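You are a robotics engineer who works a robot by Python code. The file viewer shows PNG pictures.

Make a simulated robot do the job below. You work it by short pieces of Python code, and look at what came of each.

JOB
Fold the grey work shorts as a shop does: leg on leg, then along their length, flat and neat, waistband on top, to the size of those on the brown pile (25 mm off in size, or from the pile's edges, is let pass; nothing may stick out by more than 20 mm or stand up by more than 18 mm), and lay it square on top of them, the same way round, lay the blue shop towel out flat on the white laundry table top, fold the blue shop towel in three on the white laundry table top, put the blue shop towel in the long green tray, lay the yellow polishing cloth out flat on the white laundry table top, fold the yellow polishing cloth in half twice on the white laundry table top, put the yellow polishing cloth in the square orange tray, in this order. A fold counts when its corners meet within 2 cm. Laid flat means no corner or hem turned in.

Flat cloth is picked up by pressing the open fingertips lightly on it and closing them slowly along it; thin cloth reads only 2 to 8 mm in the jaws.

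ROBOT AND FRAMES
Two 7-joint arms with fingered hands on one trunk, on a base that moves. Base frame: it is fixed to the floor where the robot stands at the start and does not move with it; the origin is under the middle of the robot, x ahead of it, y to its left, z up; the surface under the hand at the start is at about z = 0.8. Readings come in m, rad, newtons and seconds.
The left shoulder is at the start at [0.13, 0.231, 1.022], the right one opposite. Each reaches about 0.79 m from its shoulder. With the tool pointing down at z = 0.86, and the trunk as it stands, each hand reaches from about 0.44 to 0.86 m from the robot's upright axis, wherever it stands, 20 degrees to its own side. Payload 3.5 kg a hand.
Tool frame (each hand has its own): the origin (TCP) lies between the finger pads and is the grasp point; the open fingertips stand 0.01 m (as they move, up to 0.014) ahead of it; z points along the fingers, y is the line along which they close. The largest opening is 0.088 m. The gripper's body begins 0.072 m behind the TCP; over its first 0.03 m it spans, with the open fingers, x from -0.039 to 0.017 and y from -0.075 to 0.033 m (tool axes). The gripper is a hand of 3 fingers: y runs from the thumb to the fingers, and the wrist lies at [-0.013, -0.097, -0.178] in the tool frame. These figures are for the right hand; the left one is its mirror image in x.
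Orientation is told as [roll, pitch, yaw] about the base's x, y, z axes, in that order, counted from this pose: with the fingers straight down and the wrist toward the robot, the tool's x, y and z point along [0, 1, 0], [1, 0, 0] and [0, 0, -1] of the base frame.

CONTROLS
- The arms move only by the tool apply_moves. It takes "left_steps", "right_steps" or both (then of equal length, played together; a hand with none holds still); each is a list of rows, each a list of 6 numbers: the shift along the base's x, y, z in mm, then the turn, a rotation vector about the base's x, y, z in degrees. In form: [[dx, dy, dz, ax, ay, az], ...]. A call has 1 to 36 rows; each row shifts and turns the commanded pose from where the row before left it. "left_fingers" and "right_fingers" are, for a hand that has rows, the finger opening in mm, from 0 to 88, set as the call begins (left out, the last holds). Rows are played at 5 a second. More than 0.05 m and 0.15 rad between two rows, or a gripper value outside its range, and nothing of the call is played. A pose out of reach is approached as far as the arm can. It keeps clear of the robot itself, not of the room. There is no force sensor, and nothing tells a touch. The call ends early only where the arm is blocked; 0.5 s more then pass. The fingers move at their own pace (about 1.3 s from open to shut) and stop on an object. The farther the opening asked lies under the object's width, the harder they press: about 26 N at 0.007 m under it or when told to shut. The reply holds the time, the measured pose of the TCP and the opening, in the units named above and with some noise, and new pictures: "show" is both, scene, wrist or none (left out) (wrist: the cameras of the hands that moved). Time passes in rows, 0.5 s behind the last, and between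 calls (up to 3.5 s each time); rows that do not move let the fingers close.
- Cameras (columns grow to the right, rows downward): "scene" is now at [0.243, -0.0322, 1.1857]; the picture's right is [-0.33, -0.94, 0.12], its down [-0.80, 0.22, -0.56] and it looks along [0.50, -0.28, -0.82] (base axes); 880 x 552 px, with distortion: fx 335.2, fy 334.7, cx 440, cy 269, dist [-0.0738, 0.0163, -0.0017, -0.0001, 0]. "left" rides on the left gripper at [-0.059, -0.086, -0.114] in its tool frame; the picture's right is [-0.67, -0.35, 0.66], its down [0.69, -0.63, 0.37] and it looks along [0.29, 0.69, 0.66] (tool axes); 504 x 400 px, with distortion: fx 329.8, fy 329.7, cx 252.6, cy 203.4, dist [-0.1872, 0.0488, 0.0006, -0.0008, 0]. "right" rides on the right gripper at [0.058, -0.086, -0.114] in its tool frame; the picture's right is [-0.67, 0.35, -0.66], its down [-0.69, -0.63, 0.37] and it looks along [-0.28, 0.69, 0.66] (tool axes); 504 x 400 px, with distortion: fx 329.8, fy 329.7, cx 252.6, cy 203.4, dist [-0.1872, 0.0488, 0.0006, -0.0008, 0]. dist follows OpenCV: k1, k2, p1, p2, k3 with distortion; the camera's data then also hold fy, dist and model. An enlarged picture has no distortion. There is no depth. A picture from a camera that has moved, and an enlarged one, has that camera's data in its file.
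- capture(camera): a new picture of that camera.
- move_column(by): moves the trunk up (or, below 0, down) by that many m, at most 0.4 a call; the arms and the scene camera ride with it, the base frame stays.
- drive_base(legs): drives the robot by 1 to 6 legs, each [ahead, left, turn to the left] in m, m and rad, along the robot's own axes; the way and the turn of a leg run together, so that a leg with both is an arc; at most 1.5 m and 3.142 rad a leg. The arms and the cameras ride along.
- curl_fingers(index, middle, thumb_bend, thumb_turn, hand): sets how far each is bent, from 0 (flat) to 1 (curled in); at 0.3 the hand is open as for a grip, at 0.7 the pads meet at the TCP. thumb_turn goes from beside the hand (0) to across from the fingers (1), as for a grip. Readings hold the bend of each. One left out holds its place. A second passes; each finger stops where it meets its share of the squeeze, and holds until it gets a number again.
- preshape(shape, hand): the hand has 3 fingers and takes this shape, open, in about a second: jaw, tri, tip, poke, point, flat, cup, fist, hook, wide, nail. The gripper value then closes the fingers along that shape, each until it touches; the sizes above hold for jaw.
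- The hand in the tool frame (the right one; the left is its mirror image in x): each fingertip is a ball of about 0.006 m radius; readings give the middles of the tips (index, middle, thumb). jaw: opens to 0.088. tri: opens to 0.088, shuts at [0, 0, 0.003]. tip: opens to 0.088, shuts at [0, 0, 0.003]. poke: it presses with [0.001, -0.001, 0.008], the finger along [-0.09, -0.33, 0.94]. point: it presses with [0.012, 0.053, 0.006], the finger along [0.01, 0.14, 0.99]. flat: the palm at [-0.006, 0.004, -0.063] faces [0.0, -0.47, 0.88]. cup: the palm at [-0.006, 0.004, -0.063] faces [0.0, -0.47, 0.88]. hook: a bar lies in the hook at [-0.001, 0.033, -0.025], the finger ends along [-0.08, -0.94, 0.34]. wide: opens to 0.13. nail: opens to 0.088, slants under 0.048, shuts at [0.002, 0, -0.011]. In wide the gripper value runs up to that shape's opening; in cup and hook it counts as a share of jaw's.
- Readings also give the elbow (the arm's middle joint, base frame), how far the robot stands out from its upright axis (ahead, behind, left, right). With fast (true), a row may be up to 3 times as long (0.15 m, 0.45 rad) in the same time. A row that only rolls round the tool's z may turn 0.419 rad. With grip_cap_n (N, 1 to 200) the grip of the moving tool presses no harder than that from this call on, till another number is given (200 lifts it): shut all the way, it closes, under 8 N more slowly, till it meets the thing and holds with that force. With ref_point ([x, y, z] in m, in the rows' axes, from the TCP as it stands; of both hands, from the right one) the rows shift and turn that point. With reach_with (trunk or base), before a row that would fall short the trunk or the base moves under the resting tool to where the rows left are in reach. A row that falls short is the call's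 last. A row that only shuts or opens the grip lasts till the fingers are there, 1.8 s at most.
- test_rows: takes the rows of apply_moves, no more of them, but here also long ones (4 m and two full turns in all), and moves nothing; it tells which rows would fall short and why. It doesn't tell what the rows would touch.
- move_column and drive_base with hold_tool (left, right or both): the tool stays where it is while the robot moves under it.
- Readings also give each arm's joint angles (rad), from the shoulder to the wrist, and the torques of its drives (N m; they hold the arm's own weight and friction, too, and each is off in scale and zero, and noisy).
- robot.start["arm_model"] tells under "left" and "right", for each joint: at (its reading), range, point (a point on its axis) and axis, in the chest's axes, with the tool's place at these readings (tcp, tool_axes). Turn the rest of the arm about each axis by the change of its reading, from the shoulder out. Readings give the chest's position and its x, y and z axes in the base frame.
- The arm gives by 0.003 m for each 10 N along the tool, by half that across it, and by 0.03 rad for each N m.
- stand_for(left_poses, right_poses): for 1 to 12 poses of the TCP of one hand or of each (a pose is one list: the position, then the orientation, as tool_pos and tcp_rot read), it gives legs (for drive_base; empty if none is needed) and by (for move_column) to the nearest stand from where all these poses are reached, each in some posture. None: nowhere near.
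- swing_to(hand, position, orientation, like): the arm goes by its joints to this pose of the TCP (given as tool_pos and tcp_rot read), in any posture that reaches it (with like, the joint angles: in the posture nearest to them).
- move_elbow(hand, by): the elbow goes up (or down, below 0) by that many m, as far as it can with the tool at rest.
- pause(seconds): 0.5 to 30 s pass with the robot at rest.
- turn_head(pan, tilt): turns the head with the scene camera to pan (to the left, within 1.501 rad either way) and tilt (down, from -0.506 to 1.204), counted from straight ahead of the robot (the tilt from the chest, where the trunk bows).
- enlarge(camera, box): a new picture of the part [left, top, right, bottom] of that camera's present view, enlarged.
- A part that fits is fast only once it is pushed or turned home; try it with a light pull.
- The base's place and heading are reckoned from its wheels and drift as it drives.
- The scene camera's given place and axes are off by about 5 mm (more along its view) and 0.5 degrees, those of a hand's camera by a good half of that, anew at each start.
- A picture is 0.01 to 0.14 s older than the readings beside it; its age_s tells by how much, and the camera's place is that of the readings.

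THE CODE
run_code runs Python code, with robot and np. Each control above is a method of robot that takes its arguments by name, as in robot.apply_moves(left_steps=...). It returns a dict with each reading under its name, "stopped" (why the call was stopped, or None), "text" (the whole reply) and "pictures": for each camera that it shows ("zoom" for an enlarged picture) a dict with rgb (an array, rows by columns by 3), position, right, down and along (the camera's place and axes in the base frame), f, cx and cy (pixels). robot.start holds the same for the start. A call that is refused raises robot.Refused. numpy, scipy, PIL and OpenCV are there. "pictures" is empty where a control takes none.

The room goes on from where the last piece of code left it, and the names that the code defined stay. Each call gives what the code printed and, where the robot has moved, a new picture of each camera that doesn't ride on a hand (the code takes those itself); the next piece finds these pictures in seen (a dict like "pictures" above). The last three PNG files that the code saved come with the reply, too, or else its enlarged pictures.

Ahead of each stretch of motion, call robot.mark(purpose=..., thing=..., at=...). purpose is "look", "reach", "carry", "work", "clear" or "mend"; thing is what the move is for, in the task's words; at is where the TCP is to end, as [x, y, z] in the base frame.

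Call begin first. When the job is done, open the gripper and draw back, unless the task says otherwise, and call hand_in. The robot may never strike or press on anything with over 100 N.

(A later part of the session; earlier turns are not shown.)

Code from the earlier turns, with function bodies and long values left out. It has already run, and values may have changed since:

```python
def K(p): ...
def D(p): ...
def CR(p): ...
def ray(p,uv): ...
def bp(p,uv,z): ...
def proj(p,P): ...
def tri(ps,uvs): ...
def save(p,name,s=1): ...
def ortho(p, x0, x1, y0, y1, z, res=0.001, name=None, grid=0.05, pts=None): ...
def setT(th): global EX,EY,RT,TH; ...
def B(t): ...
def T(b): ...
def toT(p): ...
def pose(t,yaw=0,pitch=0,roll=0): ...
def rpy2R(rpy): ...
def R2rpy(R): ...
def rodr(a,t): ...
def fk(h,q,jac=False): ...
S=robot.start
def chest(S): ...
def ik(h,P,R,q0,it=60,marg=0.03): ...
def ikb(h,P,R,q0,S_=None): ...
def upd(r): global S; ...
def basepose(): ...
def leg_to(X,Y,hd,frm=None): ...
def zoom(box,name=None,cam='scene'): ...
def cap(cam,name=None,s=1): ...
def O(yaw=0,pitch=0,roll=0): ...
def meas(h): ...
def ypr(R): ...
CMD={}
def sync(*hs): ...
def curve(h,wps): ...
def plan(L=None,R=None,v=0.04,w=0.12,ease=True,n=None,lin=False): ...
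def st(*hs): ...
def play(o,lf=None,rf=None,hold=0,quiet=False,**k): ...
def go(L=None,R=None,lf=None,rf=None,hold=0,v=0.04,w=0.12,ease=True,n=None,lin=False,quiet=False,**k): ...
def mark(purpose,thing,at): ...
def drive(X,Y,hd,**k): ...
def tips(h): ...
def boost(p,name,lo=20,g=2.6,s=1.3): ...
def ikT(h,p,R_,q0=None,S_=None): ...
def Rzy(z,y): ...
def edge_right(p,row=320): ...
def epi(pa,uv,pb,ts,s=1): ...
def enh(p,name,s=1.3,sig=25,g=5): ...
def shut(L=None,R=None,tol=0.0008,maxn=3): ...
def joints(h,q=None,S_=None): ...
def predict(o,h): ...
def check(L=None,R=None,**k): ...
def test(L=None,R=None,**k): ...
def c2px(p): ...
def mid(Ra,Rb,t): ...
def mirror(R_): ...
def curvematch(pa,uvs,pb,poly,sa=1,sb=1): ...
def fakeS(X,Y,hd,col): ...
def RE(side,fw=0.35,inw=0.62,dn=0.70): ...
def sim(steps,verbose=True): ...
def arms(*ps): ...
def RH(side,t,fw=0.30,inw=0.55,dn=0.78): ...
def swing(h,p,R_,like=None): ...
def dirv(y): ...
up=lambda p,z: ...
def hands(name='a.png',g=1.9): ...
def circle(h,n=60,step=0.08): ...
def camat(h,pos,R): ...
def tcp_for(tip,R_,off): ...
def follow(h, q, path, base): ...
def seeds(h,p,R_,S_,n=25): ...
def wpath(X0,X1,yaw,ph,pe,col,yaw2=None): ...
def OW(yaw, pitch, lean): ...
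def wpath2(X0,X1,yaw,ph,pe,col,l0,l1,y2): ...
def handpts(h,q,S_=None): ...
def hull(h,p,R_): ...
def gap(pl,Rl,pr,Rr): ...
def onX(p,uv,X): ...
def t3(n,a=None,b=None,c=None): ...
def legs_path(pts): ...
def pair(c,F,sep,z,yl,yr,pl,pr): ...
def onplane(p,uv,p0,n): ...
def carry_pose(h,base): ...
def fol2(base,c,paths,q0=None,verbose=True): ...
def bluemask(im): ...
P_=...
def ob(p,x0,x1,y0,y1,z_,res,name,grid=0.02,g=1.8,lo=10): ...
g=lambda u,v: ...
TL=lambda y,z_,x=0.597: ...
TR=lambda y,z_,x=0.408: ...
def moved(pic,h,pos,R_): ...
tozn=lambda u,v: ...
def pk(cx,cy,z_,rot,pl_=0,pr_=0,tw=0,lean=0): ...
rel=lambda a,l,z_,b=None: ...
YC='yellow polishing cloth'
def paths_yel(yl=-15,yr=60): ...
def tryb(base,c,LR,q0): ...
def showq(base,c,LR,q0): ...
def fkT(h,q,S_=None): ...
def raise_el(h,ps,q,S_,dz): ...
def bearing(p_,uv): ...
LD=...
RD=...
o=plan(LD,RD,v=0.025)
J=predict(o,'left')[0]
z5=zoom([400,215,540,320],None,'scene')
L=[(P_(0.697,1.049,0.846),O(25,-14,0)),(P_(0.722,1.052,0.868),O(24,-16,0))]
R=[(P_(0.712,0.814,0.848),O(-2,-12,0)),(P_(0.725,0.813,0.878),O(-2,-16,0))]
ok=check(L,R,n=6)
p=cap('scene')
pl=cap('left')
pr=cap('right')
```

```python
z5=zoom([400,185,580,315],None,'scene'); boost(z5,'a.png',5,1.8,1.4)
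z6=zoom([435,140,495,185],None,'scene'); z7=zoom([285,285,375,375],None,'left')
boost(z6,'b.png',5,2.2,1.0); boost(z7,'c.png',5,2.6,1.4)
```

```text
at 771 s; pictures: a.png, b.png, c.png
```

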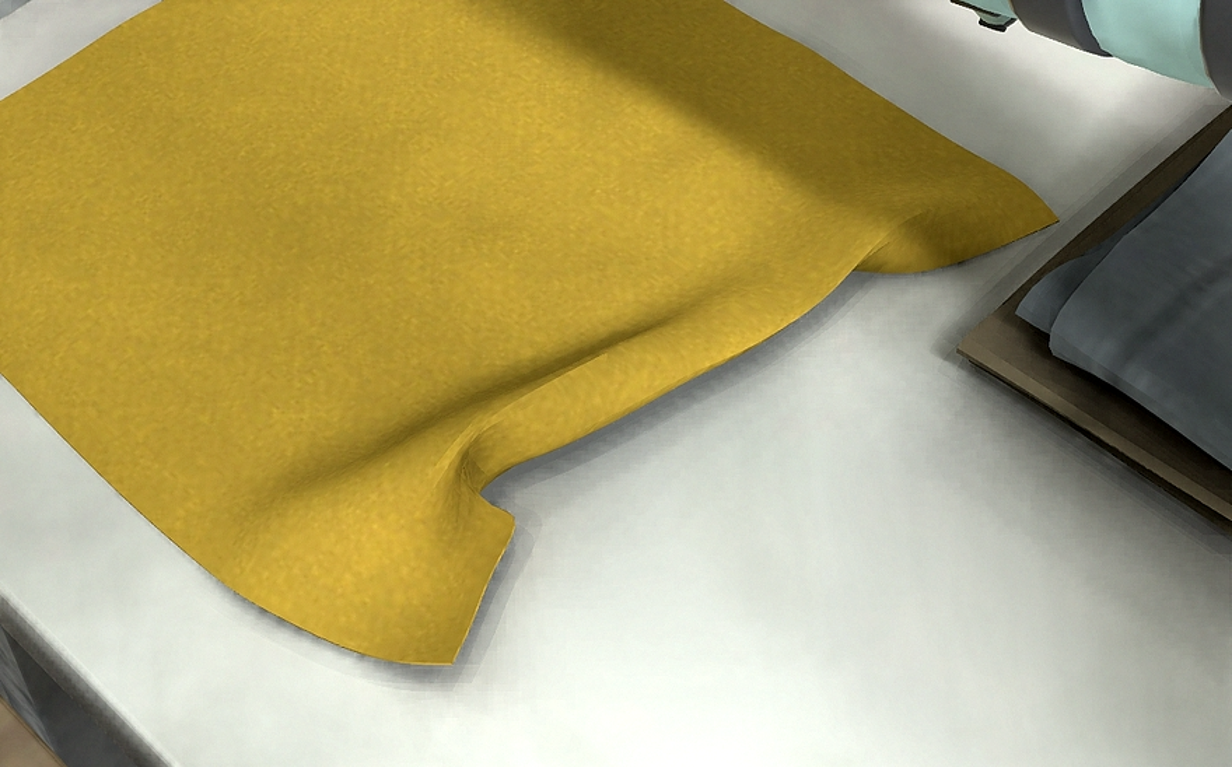

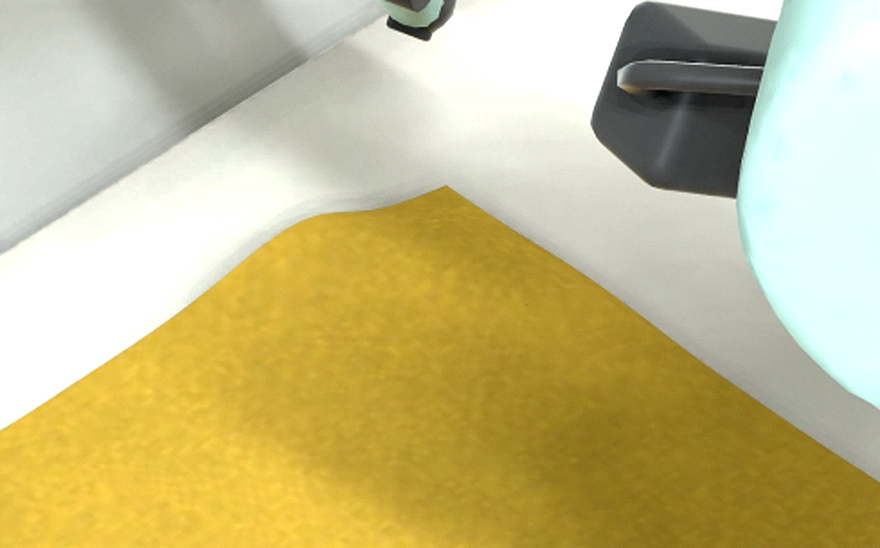

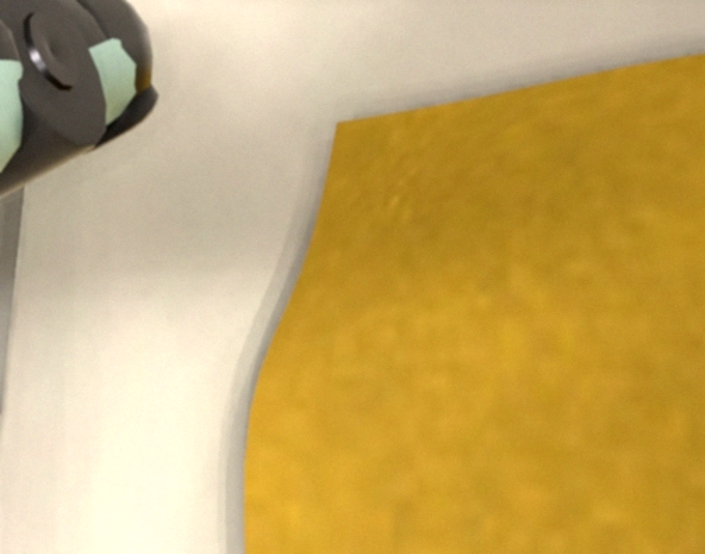

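```python
def at_tip(h,tipxyz,R_,idx=2,loc=None):
    loc=np.array(S[h+'_fingertips'][idx]) if loc is None else np.array(loc); return (np.array(tipxyz)-R_@loc,R_)
print(S['left_fingertips'],S['right_fingertips'])
Rl=O(25,-18,0); Rr=O(40,-22,0)
tL=P_(0.463,1.06,0.8075); tR=P_(0.467,0.813,0.8075)
L=[(P_(0.60,1.055,0.885),O(25,-18,0)),at_tip('left',tL+[0,0,0.04],Rl)]
R=[(P_(0.60,0.825,0.895),O(18,-18,0)),at_tip('right',tR+[0,0,0.045],Rr)]
ext=lambda: (L+[at_tip('left',tL,Rl),at_tip('left',P_(0.424,1.07,0.8075),Rl)],R+[at_tip('right',tR,Rr),at_tip('right',P_(0.412,0.807,0.8075),O(30,-22,0))])
print(check(*ext()))
o=plan(*ext()); J=predict(o,'left')[0]; print(J[:,3,1].max(),J[:,5,1].max()); print(predict(o,'right')[0][-1].round(2))
print(min(gap(a,b.as_matrix(),c,d.as_matrix()) for a,b,c,d in zip(o['left'][1],o['left'][2],o['right'][1],o['right'][2])))
```

```text
[[-0.0054, 0.0146, 0.0032], [0.0093, 0.0154, 0.0032], [-0.0004, -0.0162, 0.0024]] [[0.0047, 0.0193, 0.0032], [-0.0102, 0.0189, 0.0033], [0.0002, -0.0182, 0.0021]]
left model ok True min elbow [0.311 0.975 1.085] min wrist z 0.922 q_end [ 1.09  1.72 -1.45  2.01  0.21 -0.59  1.95]
right model ok True min elbow [0.489 0.55  1.067] min wrist z 0.917 q_end [ 1.83 -0.04 -1.72  1.66  1.24 -2.06  2.85]
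11 rows: every row is in reach
True
1.0453546841236523 1.0259674694467047
[[0.26 0.36 1.08]
 [0.3  0.31 1.1 ]
 [0.36 0.38 1.09]
 [0.49 0.55 1.07]
 [0.44 0.62 1.03]
 [0.3  0.73 0.94]
 [0.34 0.75 0.92]]
0.03464854240576856
at 771 s; pictures: scene
```

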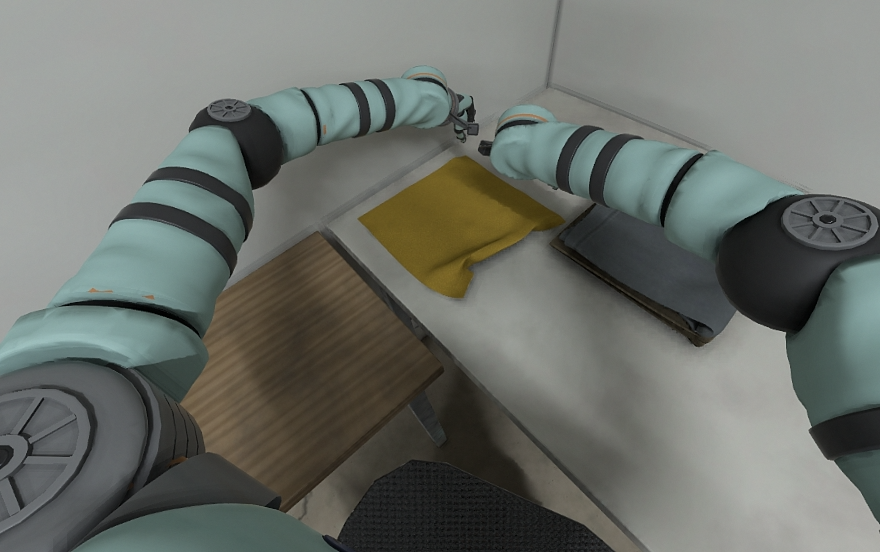

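```python
Rr=O(48,-20,0); R=[(P_(0.60,0.825,0.895),O(20,-18,0)),at_tip('right',tR+[0,0,0.04],Rr)]
mark('reach',YC,tR)
go(L,R)
pl=cap('left');pr=cap('right'); boost({'rgb':np.hstack([pl['rgb'],pr['rgb']])},'c.png',5,1.5,1.5)
ob(pr,0.40,0.62,0.74,0.92,0.805,0.0003,'a.png',grid=0.02,g=1.5)
ob(pl,0.40,0.58,0.98,1.13,0.802,0.0003,'b.png',grid=0.02,g=1.7)
print(tips('left').round(4),tips('right').round(4))
```

```text
left at [0.4785 1.0644 0.8545] ypr [ 25.1 -17.7   0.3] err [ 2.4 -2.1 -0.3] w 0.0184 q [ 1.25  1.68 -1.44  2.03  0.54 -0.68  1.72]
right at [0.4763 0.8224 0.8543] ypr [ 47.8 -20.1   0.2] err [-1.8 -2.6 -1.4] w 0.0255 q [ 1.91  0.24 -1.71  1.81  0.94 -1.54  2.39]
[[0.4943 1.0659 0.8559]
 [0.4887 1.0795 0.8562]
 [0.4654 1.0578 0.8473]] [[0.4857 0.8398 0.8579]
 [0.4966 0.8296 0.8577]
 [0.4643 0.8089 0.8455]]
at 774 s; pictures: scene, c.png, a.png, b.png
```

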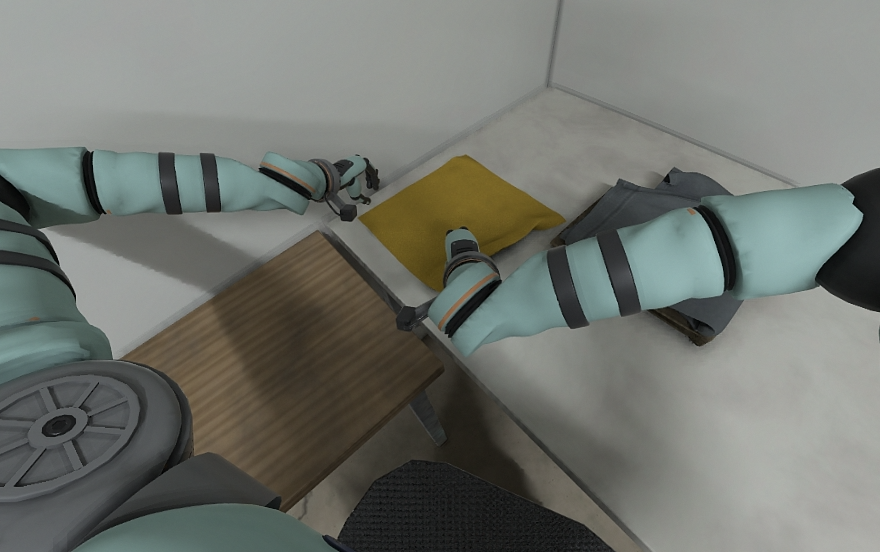

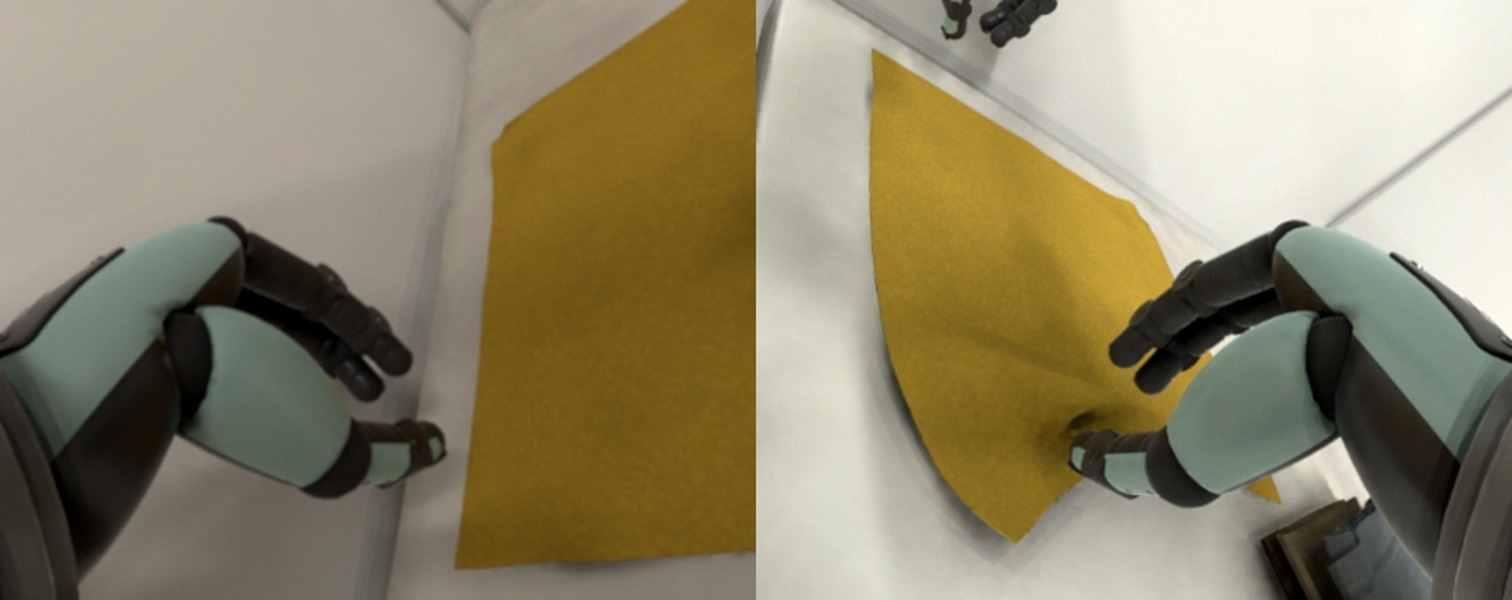

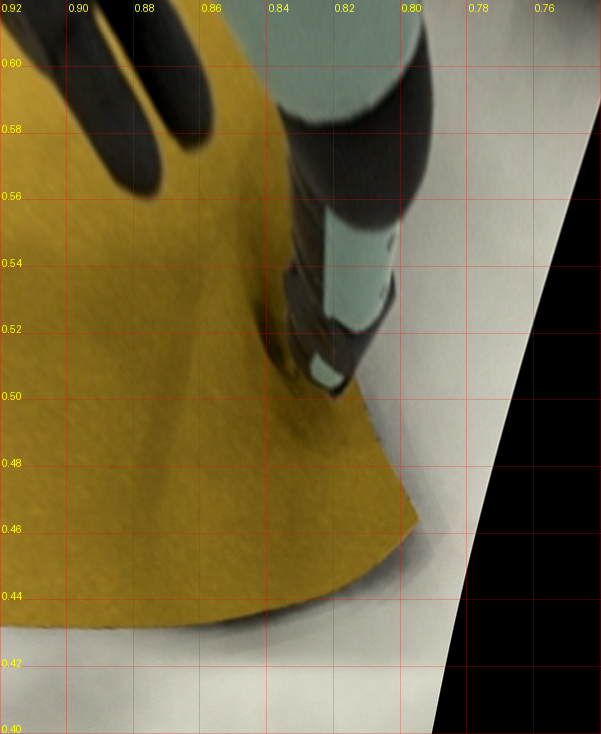

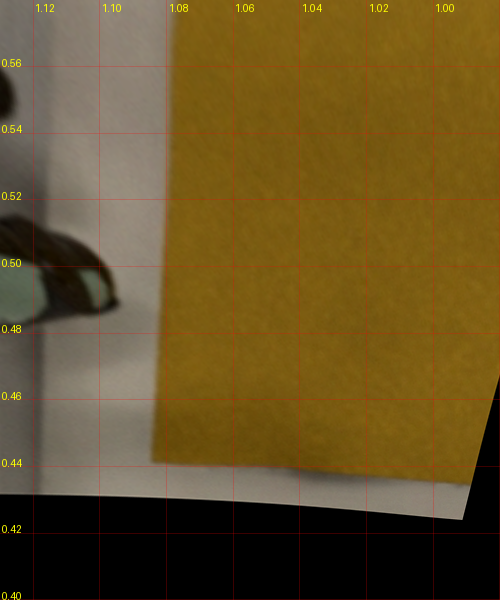

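```python
mark('work',YC,P_(0.42,0.81,0.812))
L=[at_tip('left',P_(0.462,1.062,0.8052),Rl)]; R=[at_tip('right',P_(0.459,0.812,0.8055),Rr)]
go(L,R,n=3); print(tips('left')[2].round(4),tips('right')[2].round(4))
L=[at_tip('left',P_(0.458,1.063,0.8052),Rl),at_tip('left',P_(0.426,1.071,0.8052),Rl)]
R=[at_tip('right',P_(0.44,0.805,0.8055),O(42,-20,0)),at_tip('right',P_(0.411,0.811,0.8055),O(36,-20,0))]
if check(L,R,n=7): go(L,R,n=7)
print(tips('left')[2].round(4),tips('right')[2].round(4))
p=cap('scene'); ob(p,0.35,0.8,0.72,1.15,0.802,0.0006,'a.png',grid=0.05,g=1.3)
pl=cap('left');pr=cap('right'); boost({'rgb':np.hstack([pl['rgb'],pr['rgb']])},'c.png',5,1.5,1.5)
```

```text
left at [0.4758 1.0632 0.8156] ypr [ 25.1 -17.8   0.3] err [ 0.7 -5.4  3.1] w 0.0182 q [ 1.13  1.61 -1.41  1.97  0.36 -0.67  1.84]
right at [0.4703 0.8218 0.8157] ypr [ 47.8 -20.2   0.2] err [-0.7 -3.8  1.4] w 0.0255 q [ 1.84  0.18 -1.77  1.76  0.86 -1.54  2.43]
[0.4646 1.0575 0.8095] [0.461  0.8102 0.8081]
left model ok True min elbow [0.095 1.044 1.106] min wrist z 0.919 q_end [ 1.04  1.7  -1.4   2.    0.22 -0.58  1.92]
right model ok True min elbow [0.497 0.54  1.065] min wrist z 0.917 q_end [ 1.81 -0.   -1.71  1.68  1.13 -1.91  2.69]
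7 rows: every row is in reach
left at [0.4399 1.0729 0.8148] ypr [ 25.1 -17.8   0.2] err [ 2.7 -3.7  3.4] w 0.0198 q [ 1.04  1.71 -1.39  2.02  0.22 -0.61  1.93]
right at [0.4231 0.8161 0.815 ] ypr [ 36.1 -19.9  -0.1] err [ 0.6 -4.4  2. ] w 0.0272 q [ 1.76  0.01 -1.67  1.7   1.12 -1.99  2.68]
[0.429  1.0672 0.8087] [0.4098 0.8051 0.8063]
at 777 s; pictures: scene, a.png, c.png
```

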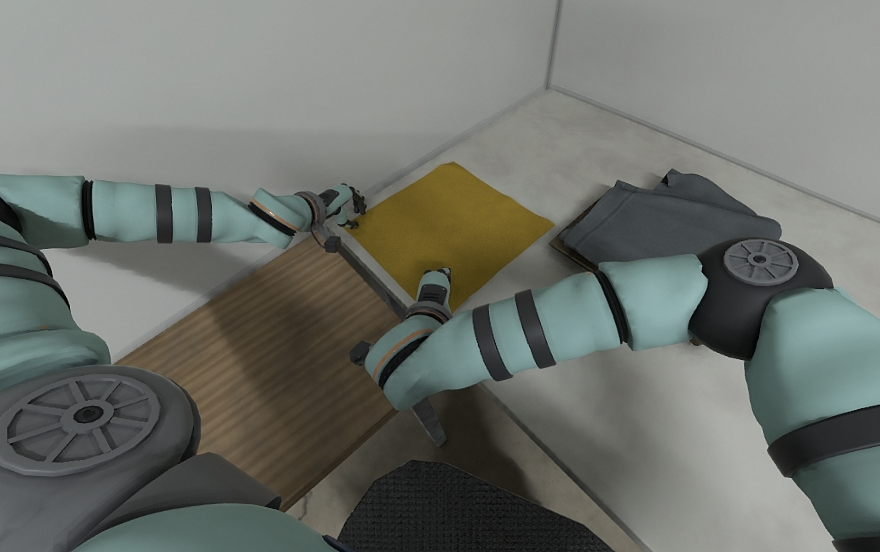

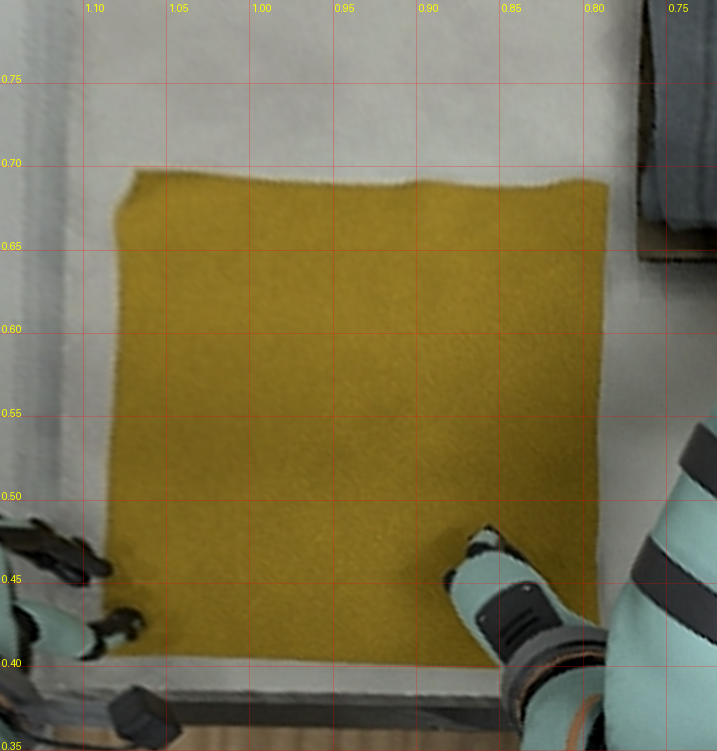

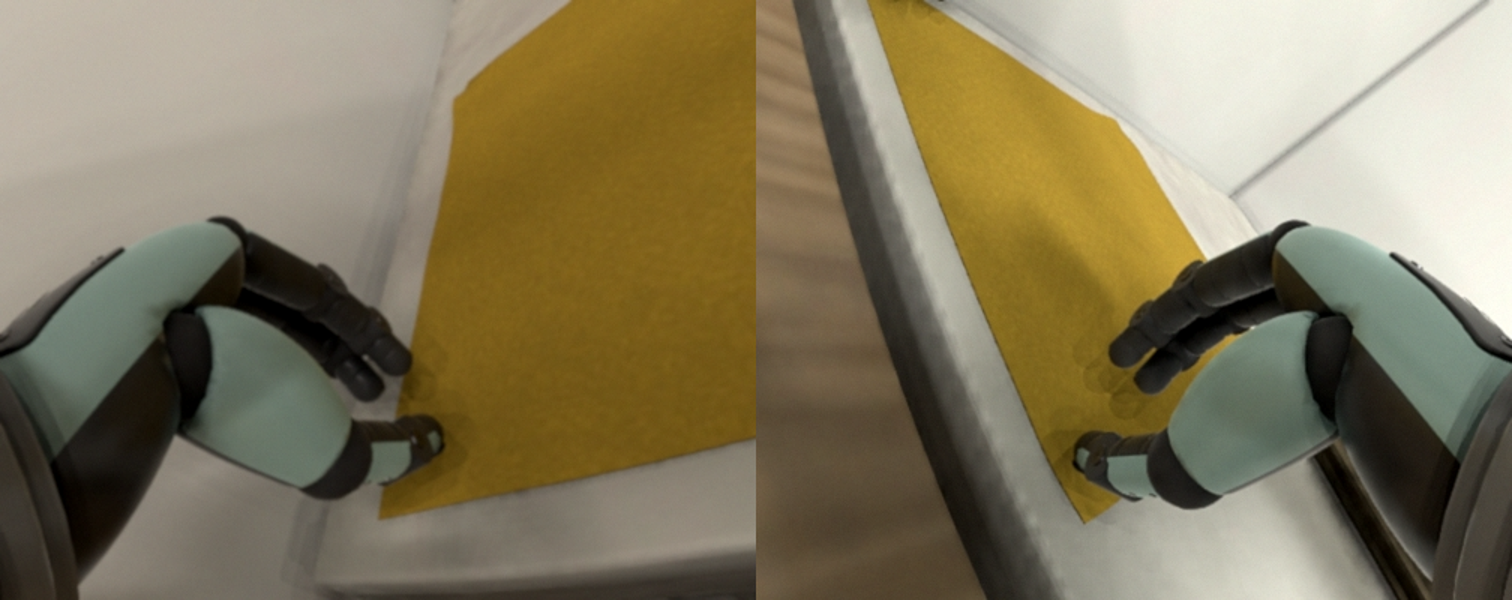

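```python
mark('clear',YC,P_(0.545,0.93,0.89))
L=[(CMD['left'][0]+[0.004,-0.002,0.035],O(23,-16,0)),(P_(0.55,1.054,0.895),O(0,-4,0))]
R=[(CMD['right'][0]+[0.004,0.0,0.035],O(34,-18,0)),(P_(0.545,0.815,0.895),O(0,-4,0))]
ok=check(L,R); o=plan(L,R); J=predict(o,'left')[0]; print(J[:,3,1].max(),J[:,5,1].max())
if ok: go(L,R,lf=48,rf=48)
p=cap('scene'); ob(p,0.35,0.8,0.72,1.15,0.802,0.0006,'a.png',grid=0.05,g=1.3)
pl=cap('left');pr=cap('right'); boost({'rgb':np.hstack([pl['rgb'],pr['rgb']])},'c.png',5,1.5,1.5)
c=P_(0.688,1.07,0.805); print(proj(pl,c),proj(pr,c),proj(p,c))
```

```text
left model ok True min elbow [0.067 1.039 1.121] min wrist z 0.919 q_end [ 1.62  1.44 -1.61  1.53  1.97 -0.64  0.13]
right model ok True min elbow [0.499 0.534 1.051] min wrist z 0.917 q_end [ 1.85  0.08 -1.38  1.25  1.67 -2.14  2.67]
8 rows: every row is in reach
1.0388712921623153 1.0666429817911802
left at [0.5496 1.0513 0.8951] ypr [ 0.1 -3.7  0.2] err [-0.4 -2.7  0.1] w 0.0478 q [ 1.65  1.47 -1.63  1.59  1.93 -0.64  0.19]
right at [0.5452 0.813  0.8958] ypr [ 0.1 -3.8 -0.1] err [ 0.2 -2.   0.8] w 0.0474 q [ 1.86  0.1  -1.38  1.29  1.71 -2.18  2.71]
[265.2281 197.0575] [ 29.1446 -24.315 ] [449.0865 160.1187]
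at 779 s; pictures: scene, a.png, c.png
```

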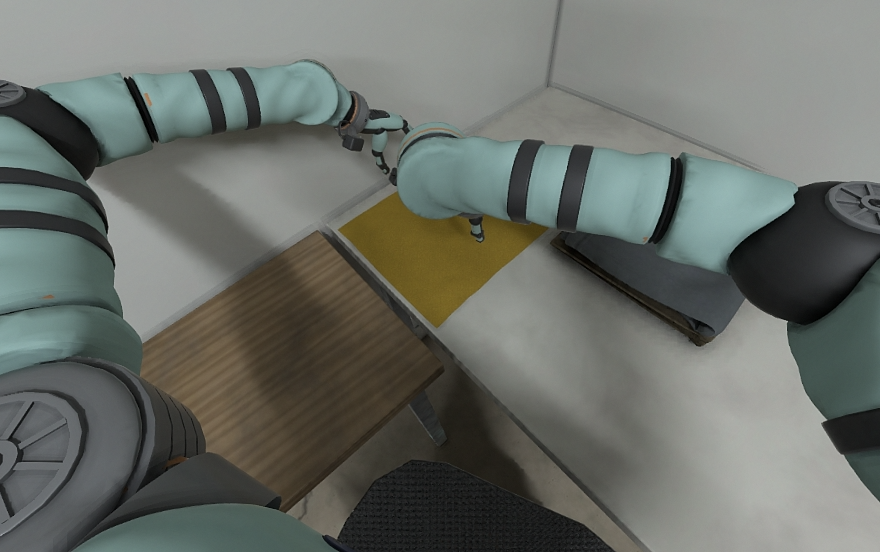

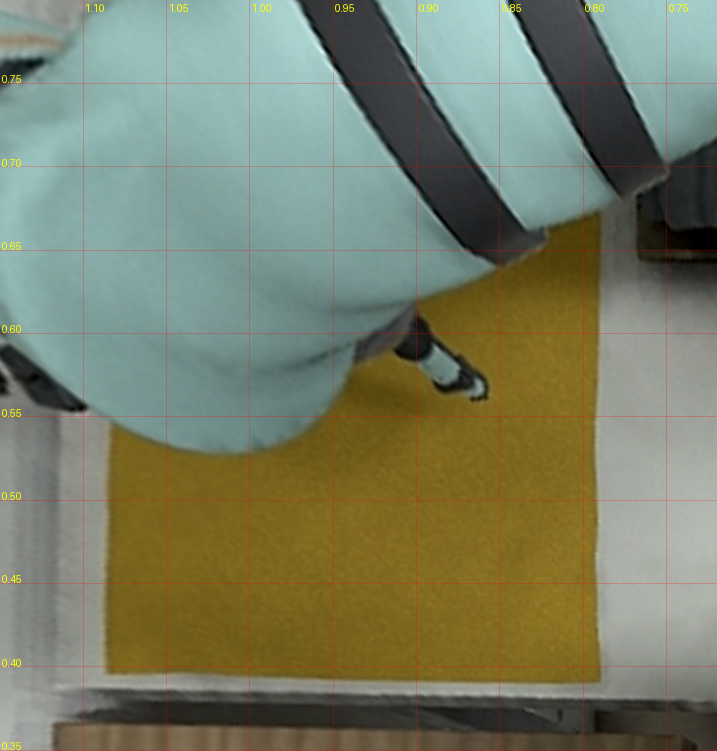

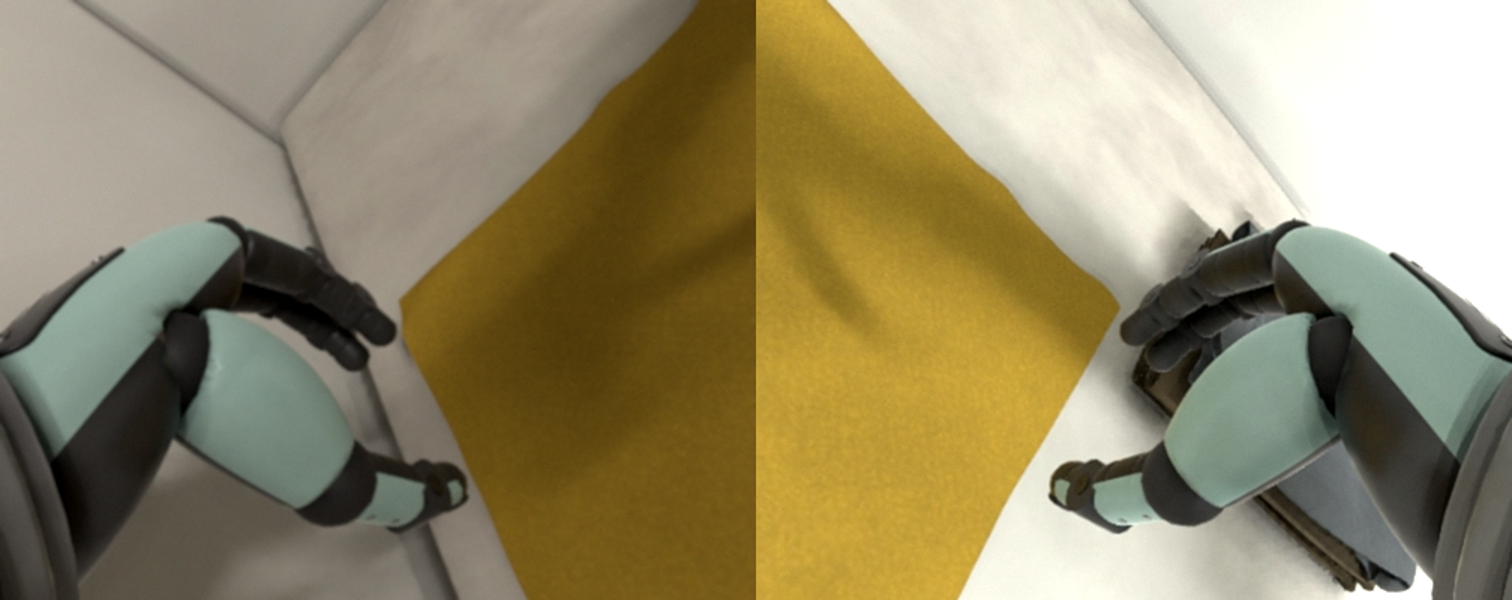

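```python
z7=zoom([245,175,315,245],None,'left'); boost(z7,'a.png',5,2.6,1.5)
ob(pl,0.48,0.74,0.76,1.13,0.802,0.0005,'b.png',grid=0.02,g=1.8)
ob(pr,0.48,0.74,0.74,1.11,0.802,0.0005,'c.png',grid=0.02,g=1.3)
```

```text
at 779 s; pictures: a.png, b.png, c.png
```

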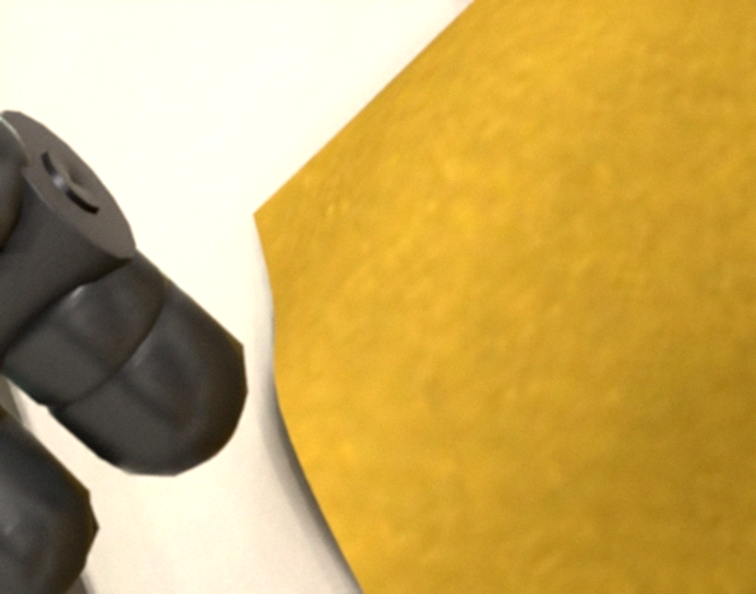

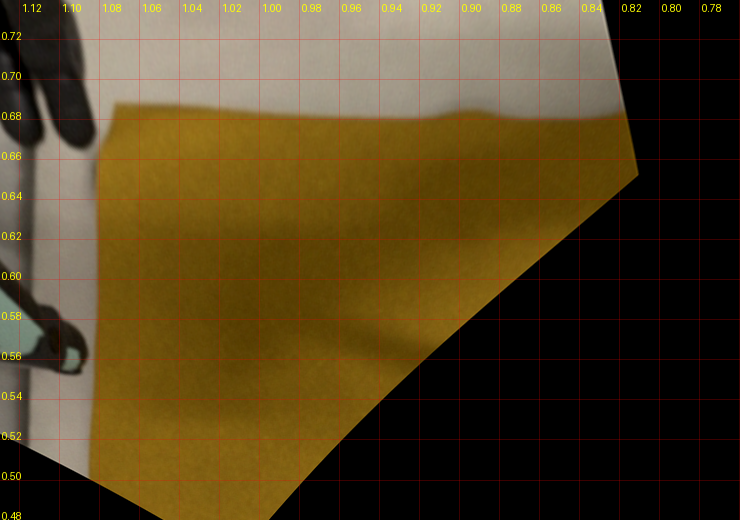

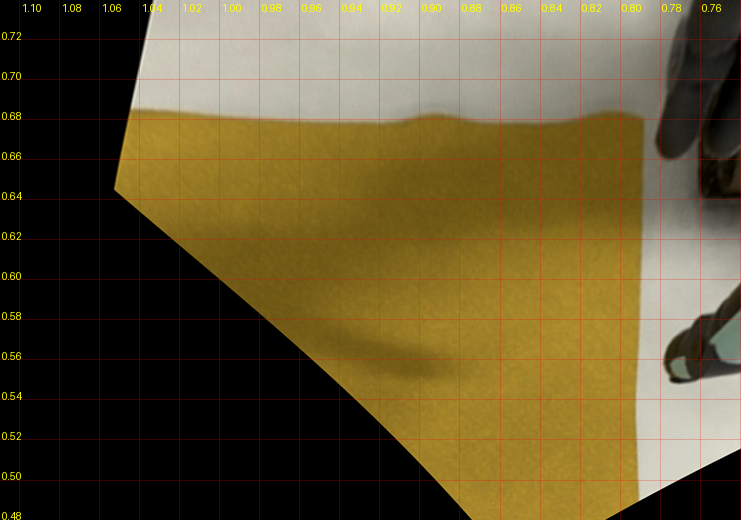

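```python
r=upd(robot.pause(seconds=1.5))
mL=P_(0.5403,1.056,0.0); mR=P_(0.5352,0.817,0.0); Rm_=O(-1.2,-1.0,0)
mark('reach',YC,P_(0.54,0.935,0.807))
go([(mL+[0,0,0.819],Rm_)],[(mR+[0,0,0.819],Rm_)],n=4)
tl,tr=tips('left'),tips('right'); print(tl.round(4),tr.round(4))
cen=lambda t:((t[0]+t[1])/2+t[2])/2
print(cen(tl).round(4),cen(tr).round(4))
a,b=hands('a.png',1.6)
pl=cap('left');pr=cap('right')
ob(pl,0.48,0.74,0.9,1.13,0.802,0.0005,'b.png',grid=0.02,g=1.8)
ob(pr,0.48,0.74,0.74,0.97,0.802,0.0005,'c.png',grid=0.02,g=1.3)
```

```text
left at [0.5421 1.054  0.8201] ypr [-1.1 -1.   0.3] err [ 1.8 -2.   1.1] w 0.0478 q [ 1.5   1.39 -1.64  1.52  1.89 -0.53  0.1 ]
right at [0.5367 0.8139 0.8205] ypr [-1.3 -1.4 -0.1] err [ 1.5 -3.1  1.5] w 0.0474 q [ 1.74  0.03 -1.44  1.22  1.57 -2.05  2.69]
[[0.572  1.0485 0.8173]
 [0.5727 1.0627 0.8174]
 [0.5114 1.0542 0.8171]] [[0.566  0.8181 0.8187]
 [0.5664 0.8044 0.8185]
 [0.5054 0.8147 0.8181]]
[0.5419 1.0549 0.8172] [0.5358 0.813  0.8184]
at 782 s; pictures: scene, a.png, b.png, c.png
```

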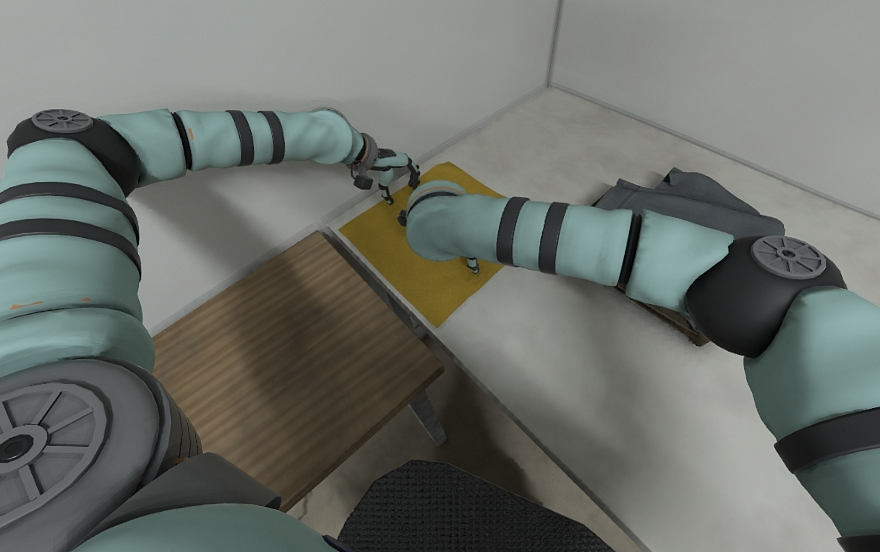

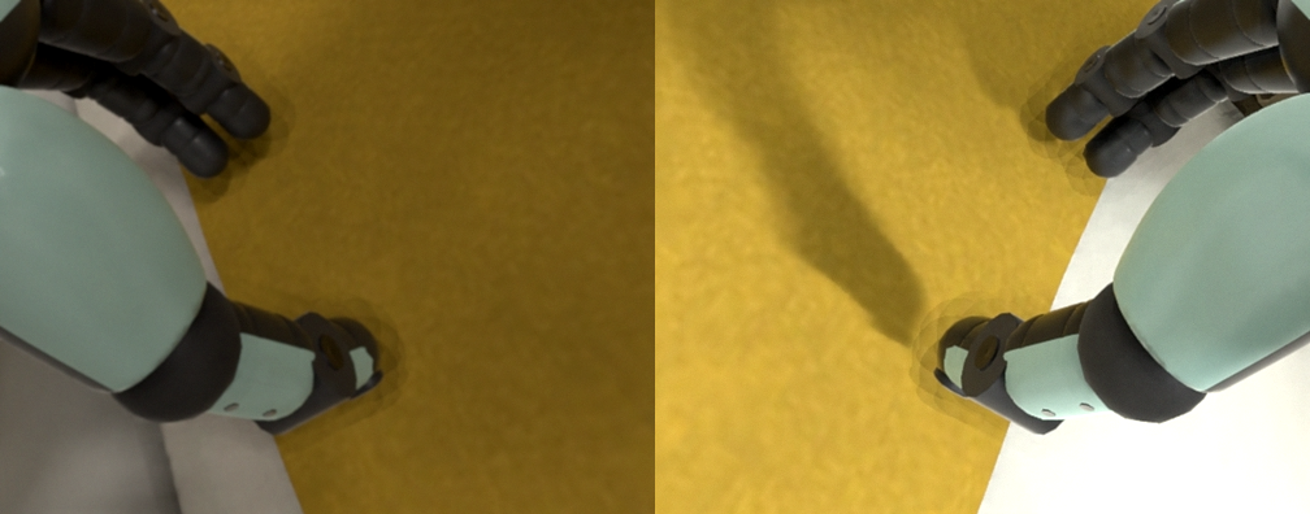

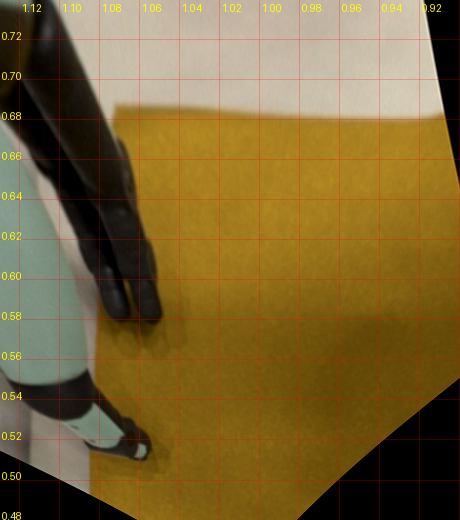

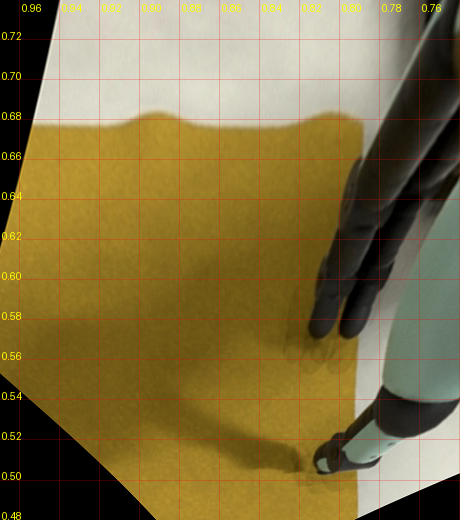

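```python
from PIL import Image, ImageDraw
def overlay(pz,pts,name,g=1.6,sc=1.0):
    im=Image.fromarray(np.clip((pz['rgb'].astype(float)-5)*g,0,255).astype(np.uint8)); im=im.resize((int(im.width*sc),int(im.height*sc))); d=ImageDraw.Draw(im)
    for X in pts:
        u=proj(pz,np.array(X))*sc; rr=0.006*pz['f']/np.dot(np.array(X)-pz['position'],pz['along'])*sc
        d.ellipse([u[0]-rr,u[1]-rr,u[0]+rr,u[1]+rr],outline=(255,0,0))
    im.save(name)
za=zoom([330,150,440,240],None,'scene'); overlay(za,tl,'a.png',sc=1.3)
zb=zoom([410,245,520,335],None,'scene'); overlay(zb,tr,'b.png',sc=1.3)
```

```text
at 782 s; pictures: a.png, b.png
```

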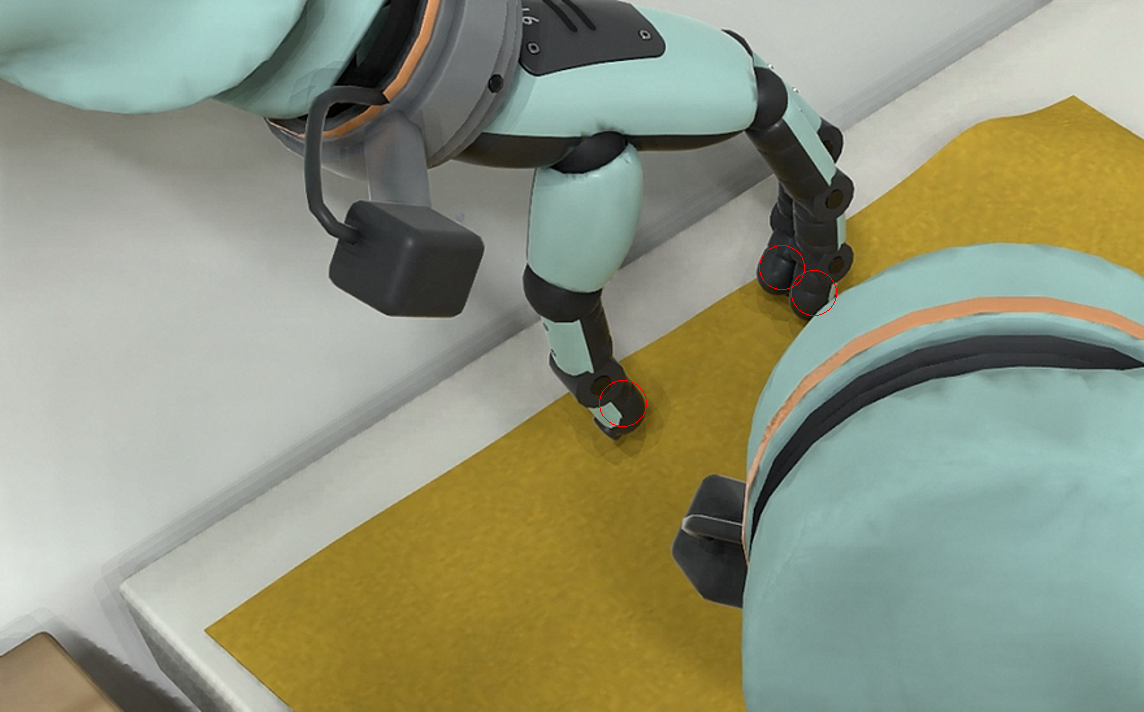

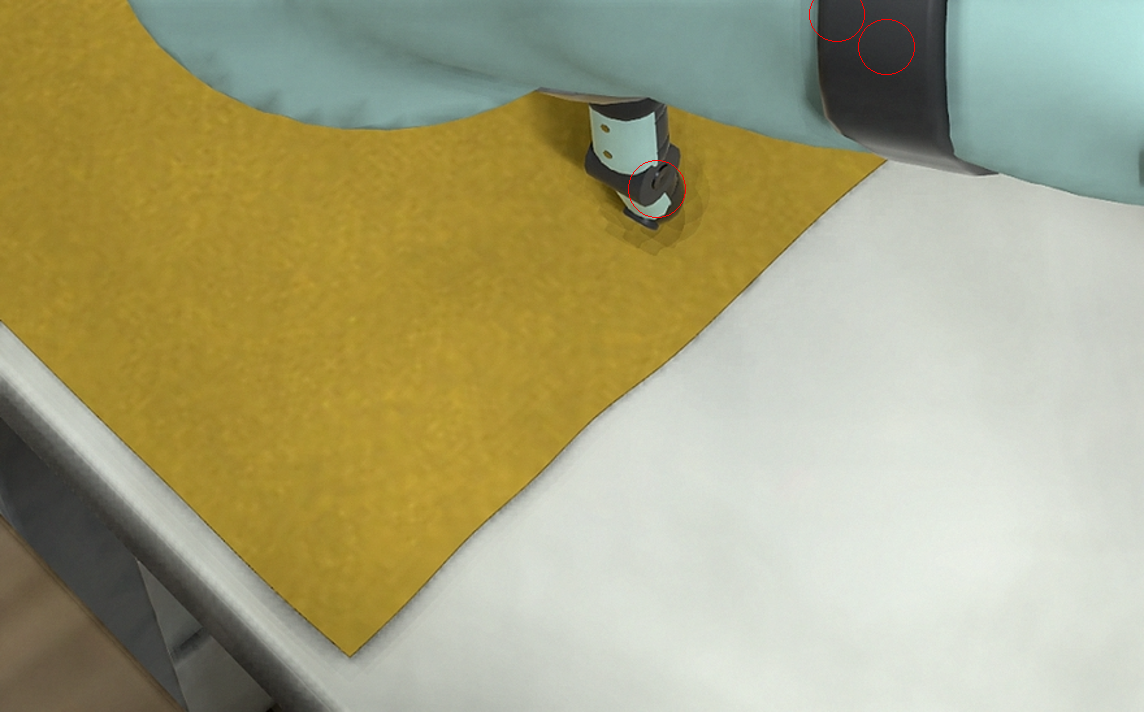

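```python
cn=[bp(za,np.array([205,631])/1.3,0.802),bp(za,np.array([1074,96])/1.3,0.802),bp(zb,np.array([350,656])/1.3,0.802)]; print(np.round(cn,4))
mark('work',YC,P_(0.54,0.935,0.807))
go([(mL+[-0.0008,0,0.8066],Rm_)],[(mR+[-0.0005,0.002,0.8062],Rm_)],n=2,hold=1)
tl,tr=tips('left'),tips('right'); print(tl.round(4),tr.round(4)); print(cen(tl).round(4),cen(tr).round(4))
```

```text
[[0.3958 1.0847 0.802 ]
 [0.6873 1.0707 0.802 ]
 [0.3913 0.7888 0.802 ]]
left at [0.5412 1.0536 0.81  ] ypr [-1.1 -0.9  0.3] err [ 1.7 -2.4  3.4] w 0.0474 q [ 1.48  1.37 -1.63  1.49  1.89 -0.52  0.09]
right at [0.5349 0.8165 0.81  ] ypr [-1.2 -0.7  0. ] err [ 0.2 -2.5  3.8] w 0.0481 q [ 1.72  0.01 -1.45  1.18  1.54 -2.02  2.66]
[[0.5711 1.0481 0.8071]
 [0.5718 1.0623 0.8072]
 [0.5107 1.0549 0.807 ]] [[0.5642 0.8208 0.8079]
 [0.5647 0.8071 0.8077]
 [0.5036 0.8172 0.808 ]]
[0.5411 1.0551 0.8071] [0.534  0.8156 0.8079]
at 783 s; pictures: scene
```

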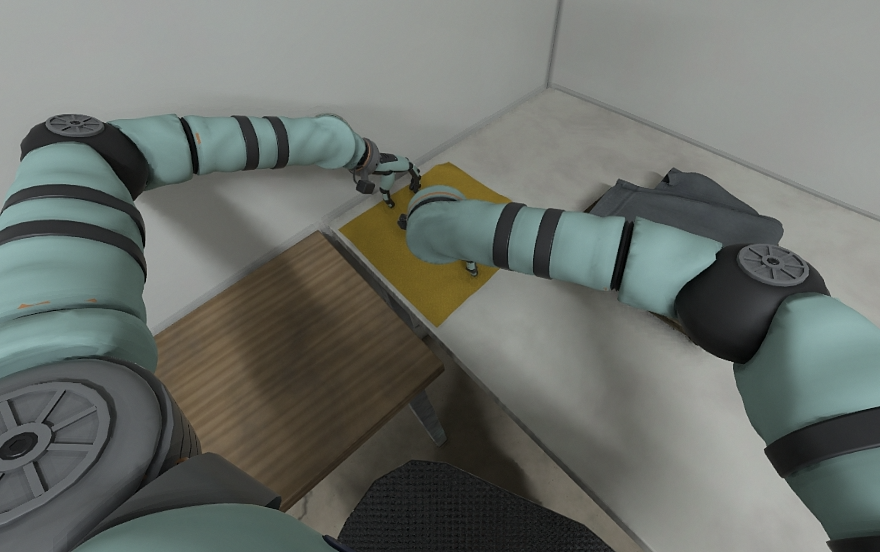

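```python
go([CMD['left']],[CMD['right']],lf=22,rf=22,grip_cap_n=12)
def edges():
    p=cap('scene'); pl=cap('left');pr=cap('right')
    A=[]
    for p_,x0,x1,y0,y1,g in ((p,0.36,0.56,0.76,1.12,1.4),(pl,0.52,0.72,0.94,1.12,1.9),(pr,0.52,0.72,0.76,0.94,1.3)):
        ob(p_,x0,x1,y0,y1,0.802,0.0005,'t.png',grid=0.02,g=g); A.append(np.array(Image.open('t.png').convert('RGB')))
    Image.fromarray(np.vstack([np.hstack(A[1:]),A[0]])).save('b.png')
    return p,pl,pr
p,pl,pr=edges(); a,b=hands('a.png',1.6)
tl,tr=tips('left'),tips('right'); print(tl.round(4),tr.round(4))
```

```text
left at [0.5402 1.0538 0.8106] ypr [-1.1 -0.9  0.3] err [ 0.7 -2.2  4. ] w 0.0346 q [ 1.48  1.37 -1.63  1.49  1.89 -0.52  0.09]
right at [0.5329 0.8172 0.811 ] ypr [-1.2 -0.6 -0.1] err [-1.8 -1.8  4.8] w 0.0279 q [ 1.72  0.01 -1.44  1.17  1.54 -2.02  2.66]
[[0.5594 1.0487 0.8081]
 [0.5624 1.0621 0.8086]
 [0.5183 1.0539 0.8082]] [[0.5521 0.8218 0.807 ]
 [0.5512 0.8083 0.8083]
 [0.5096 0.8159 0.8082]]
at 786 s; pictures: scene, t.png, b.png, a.png
```

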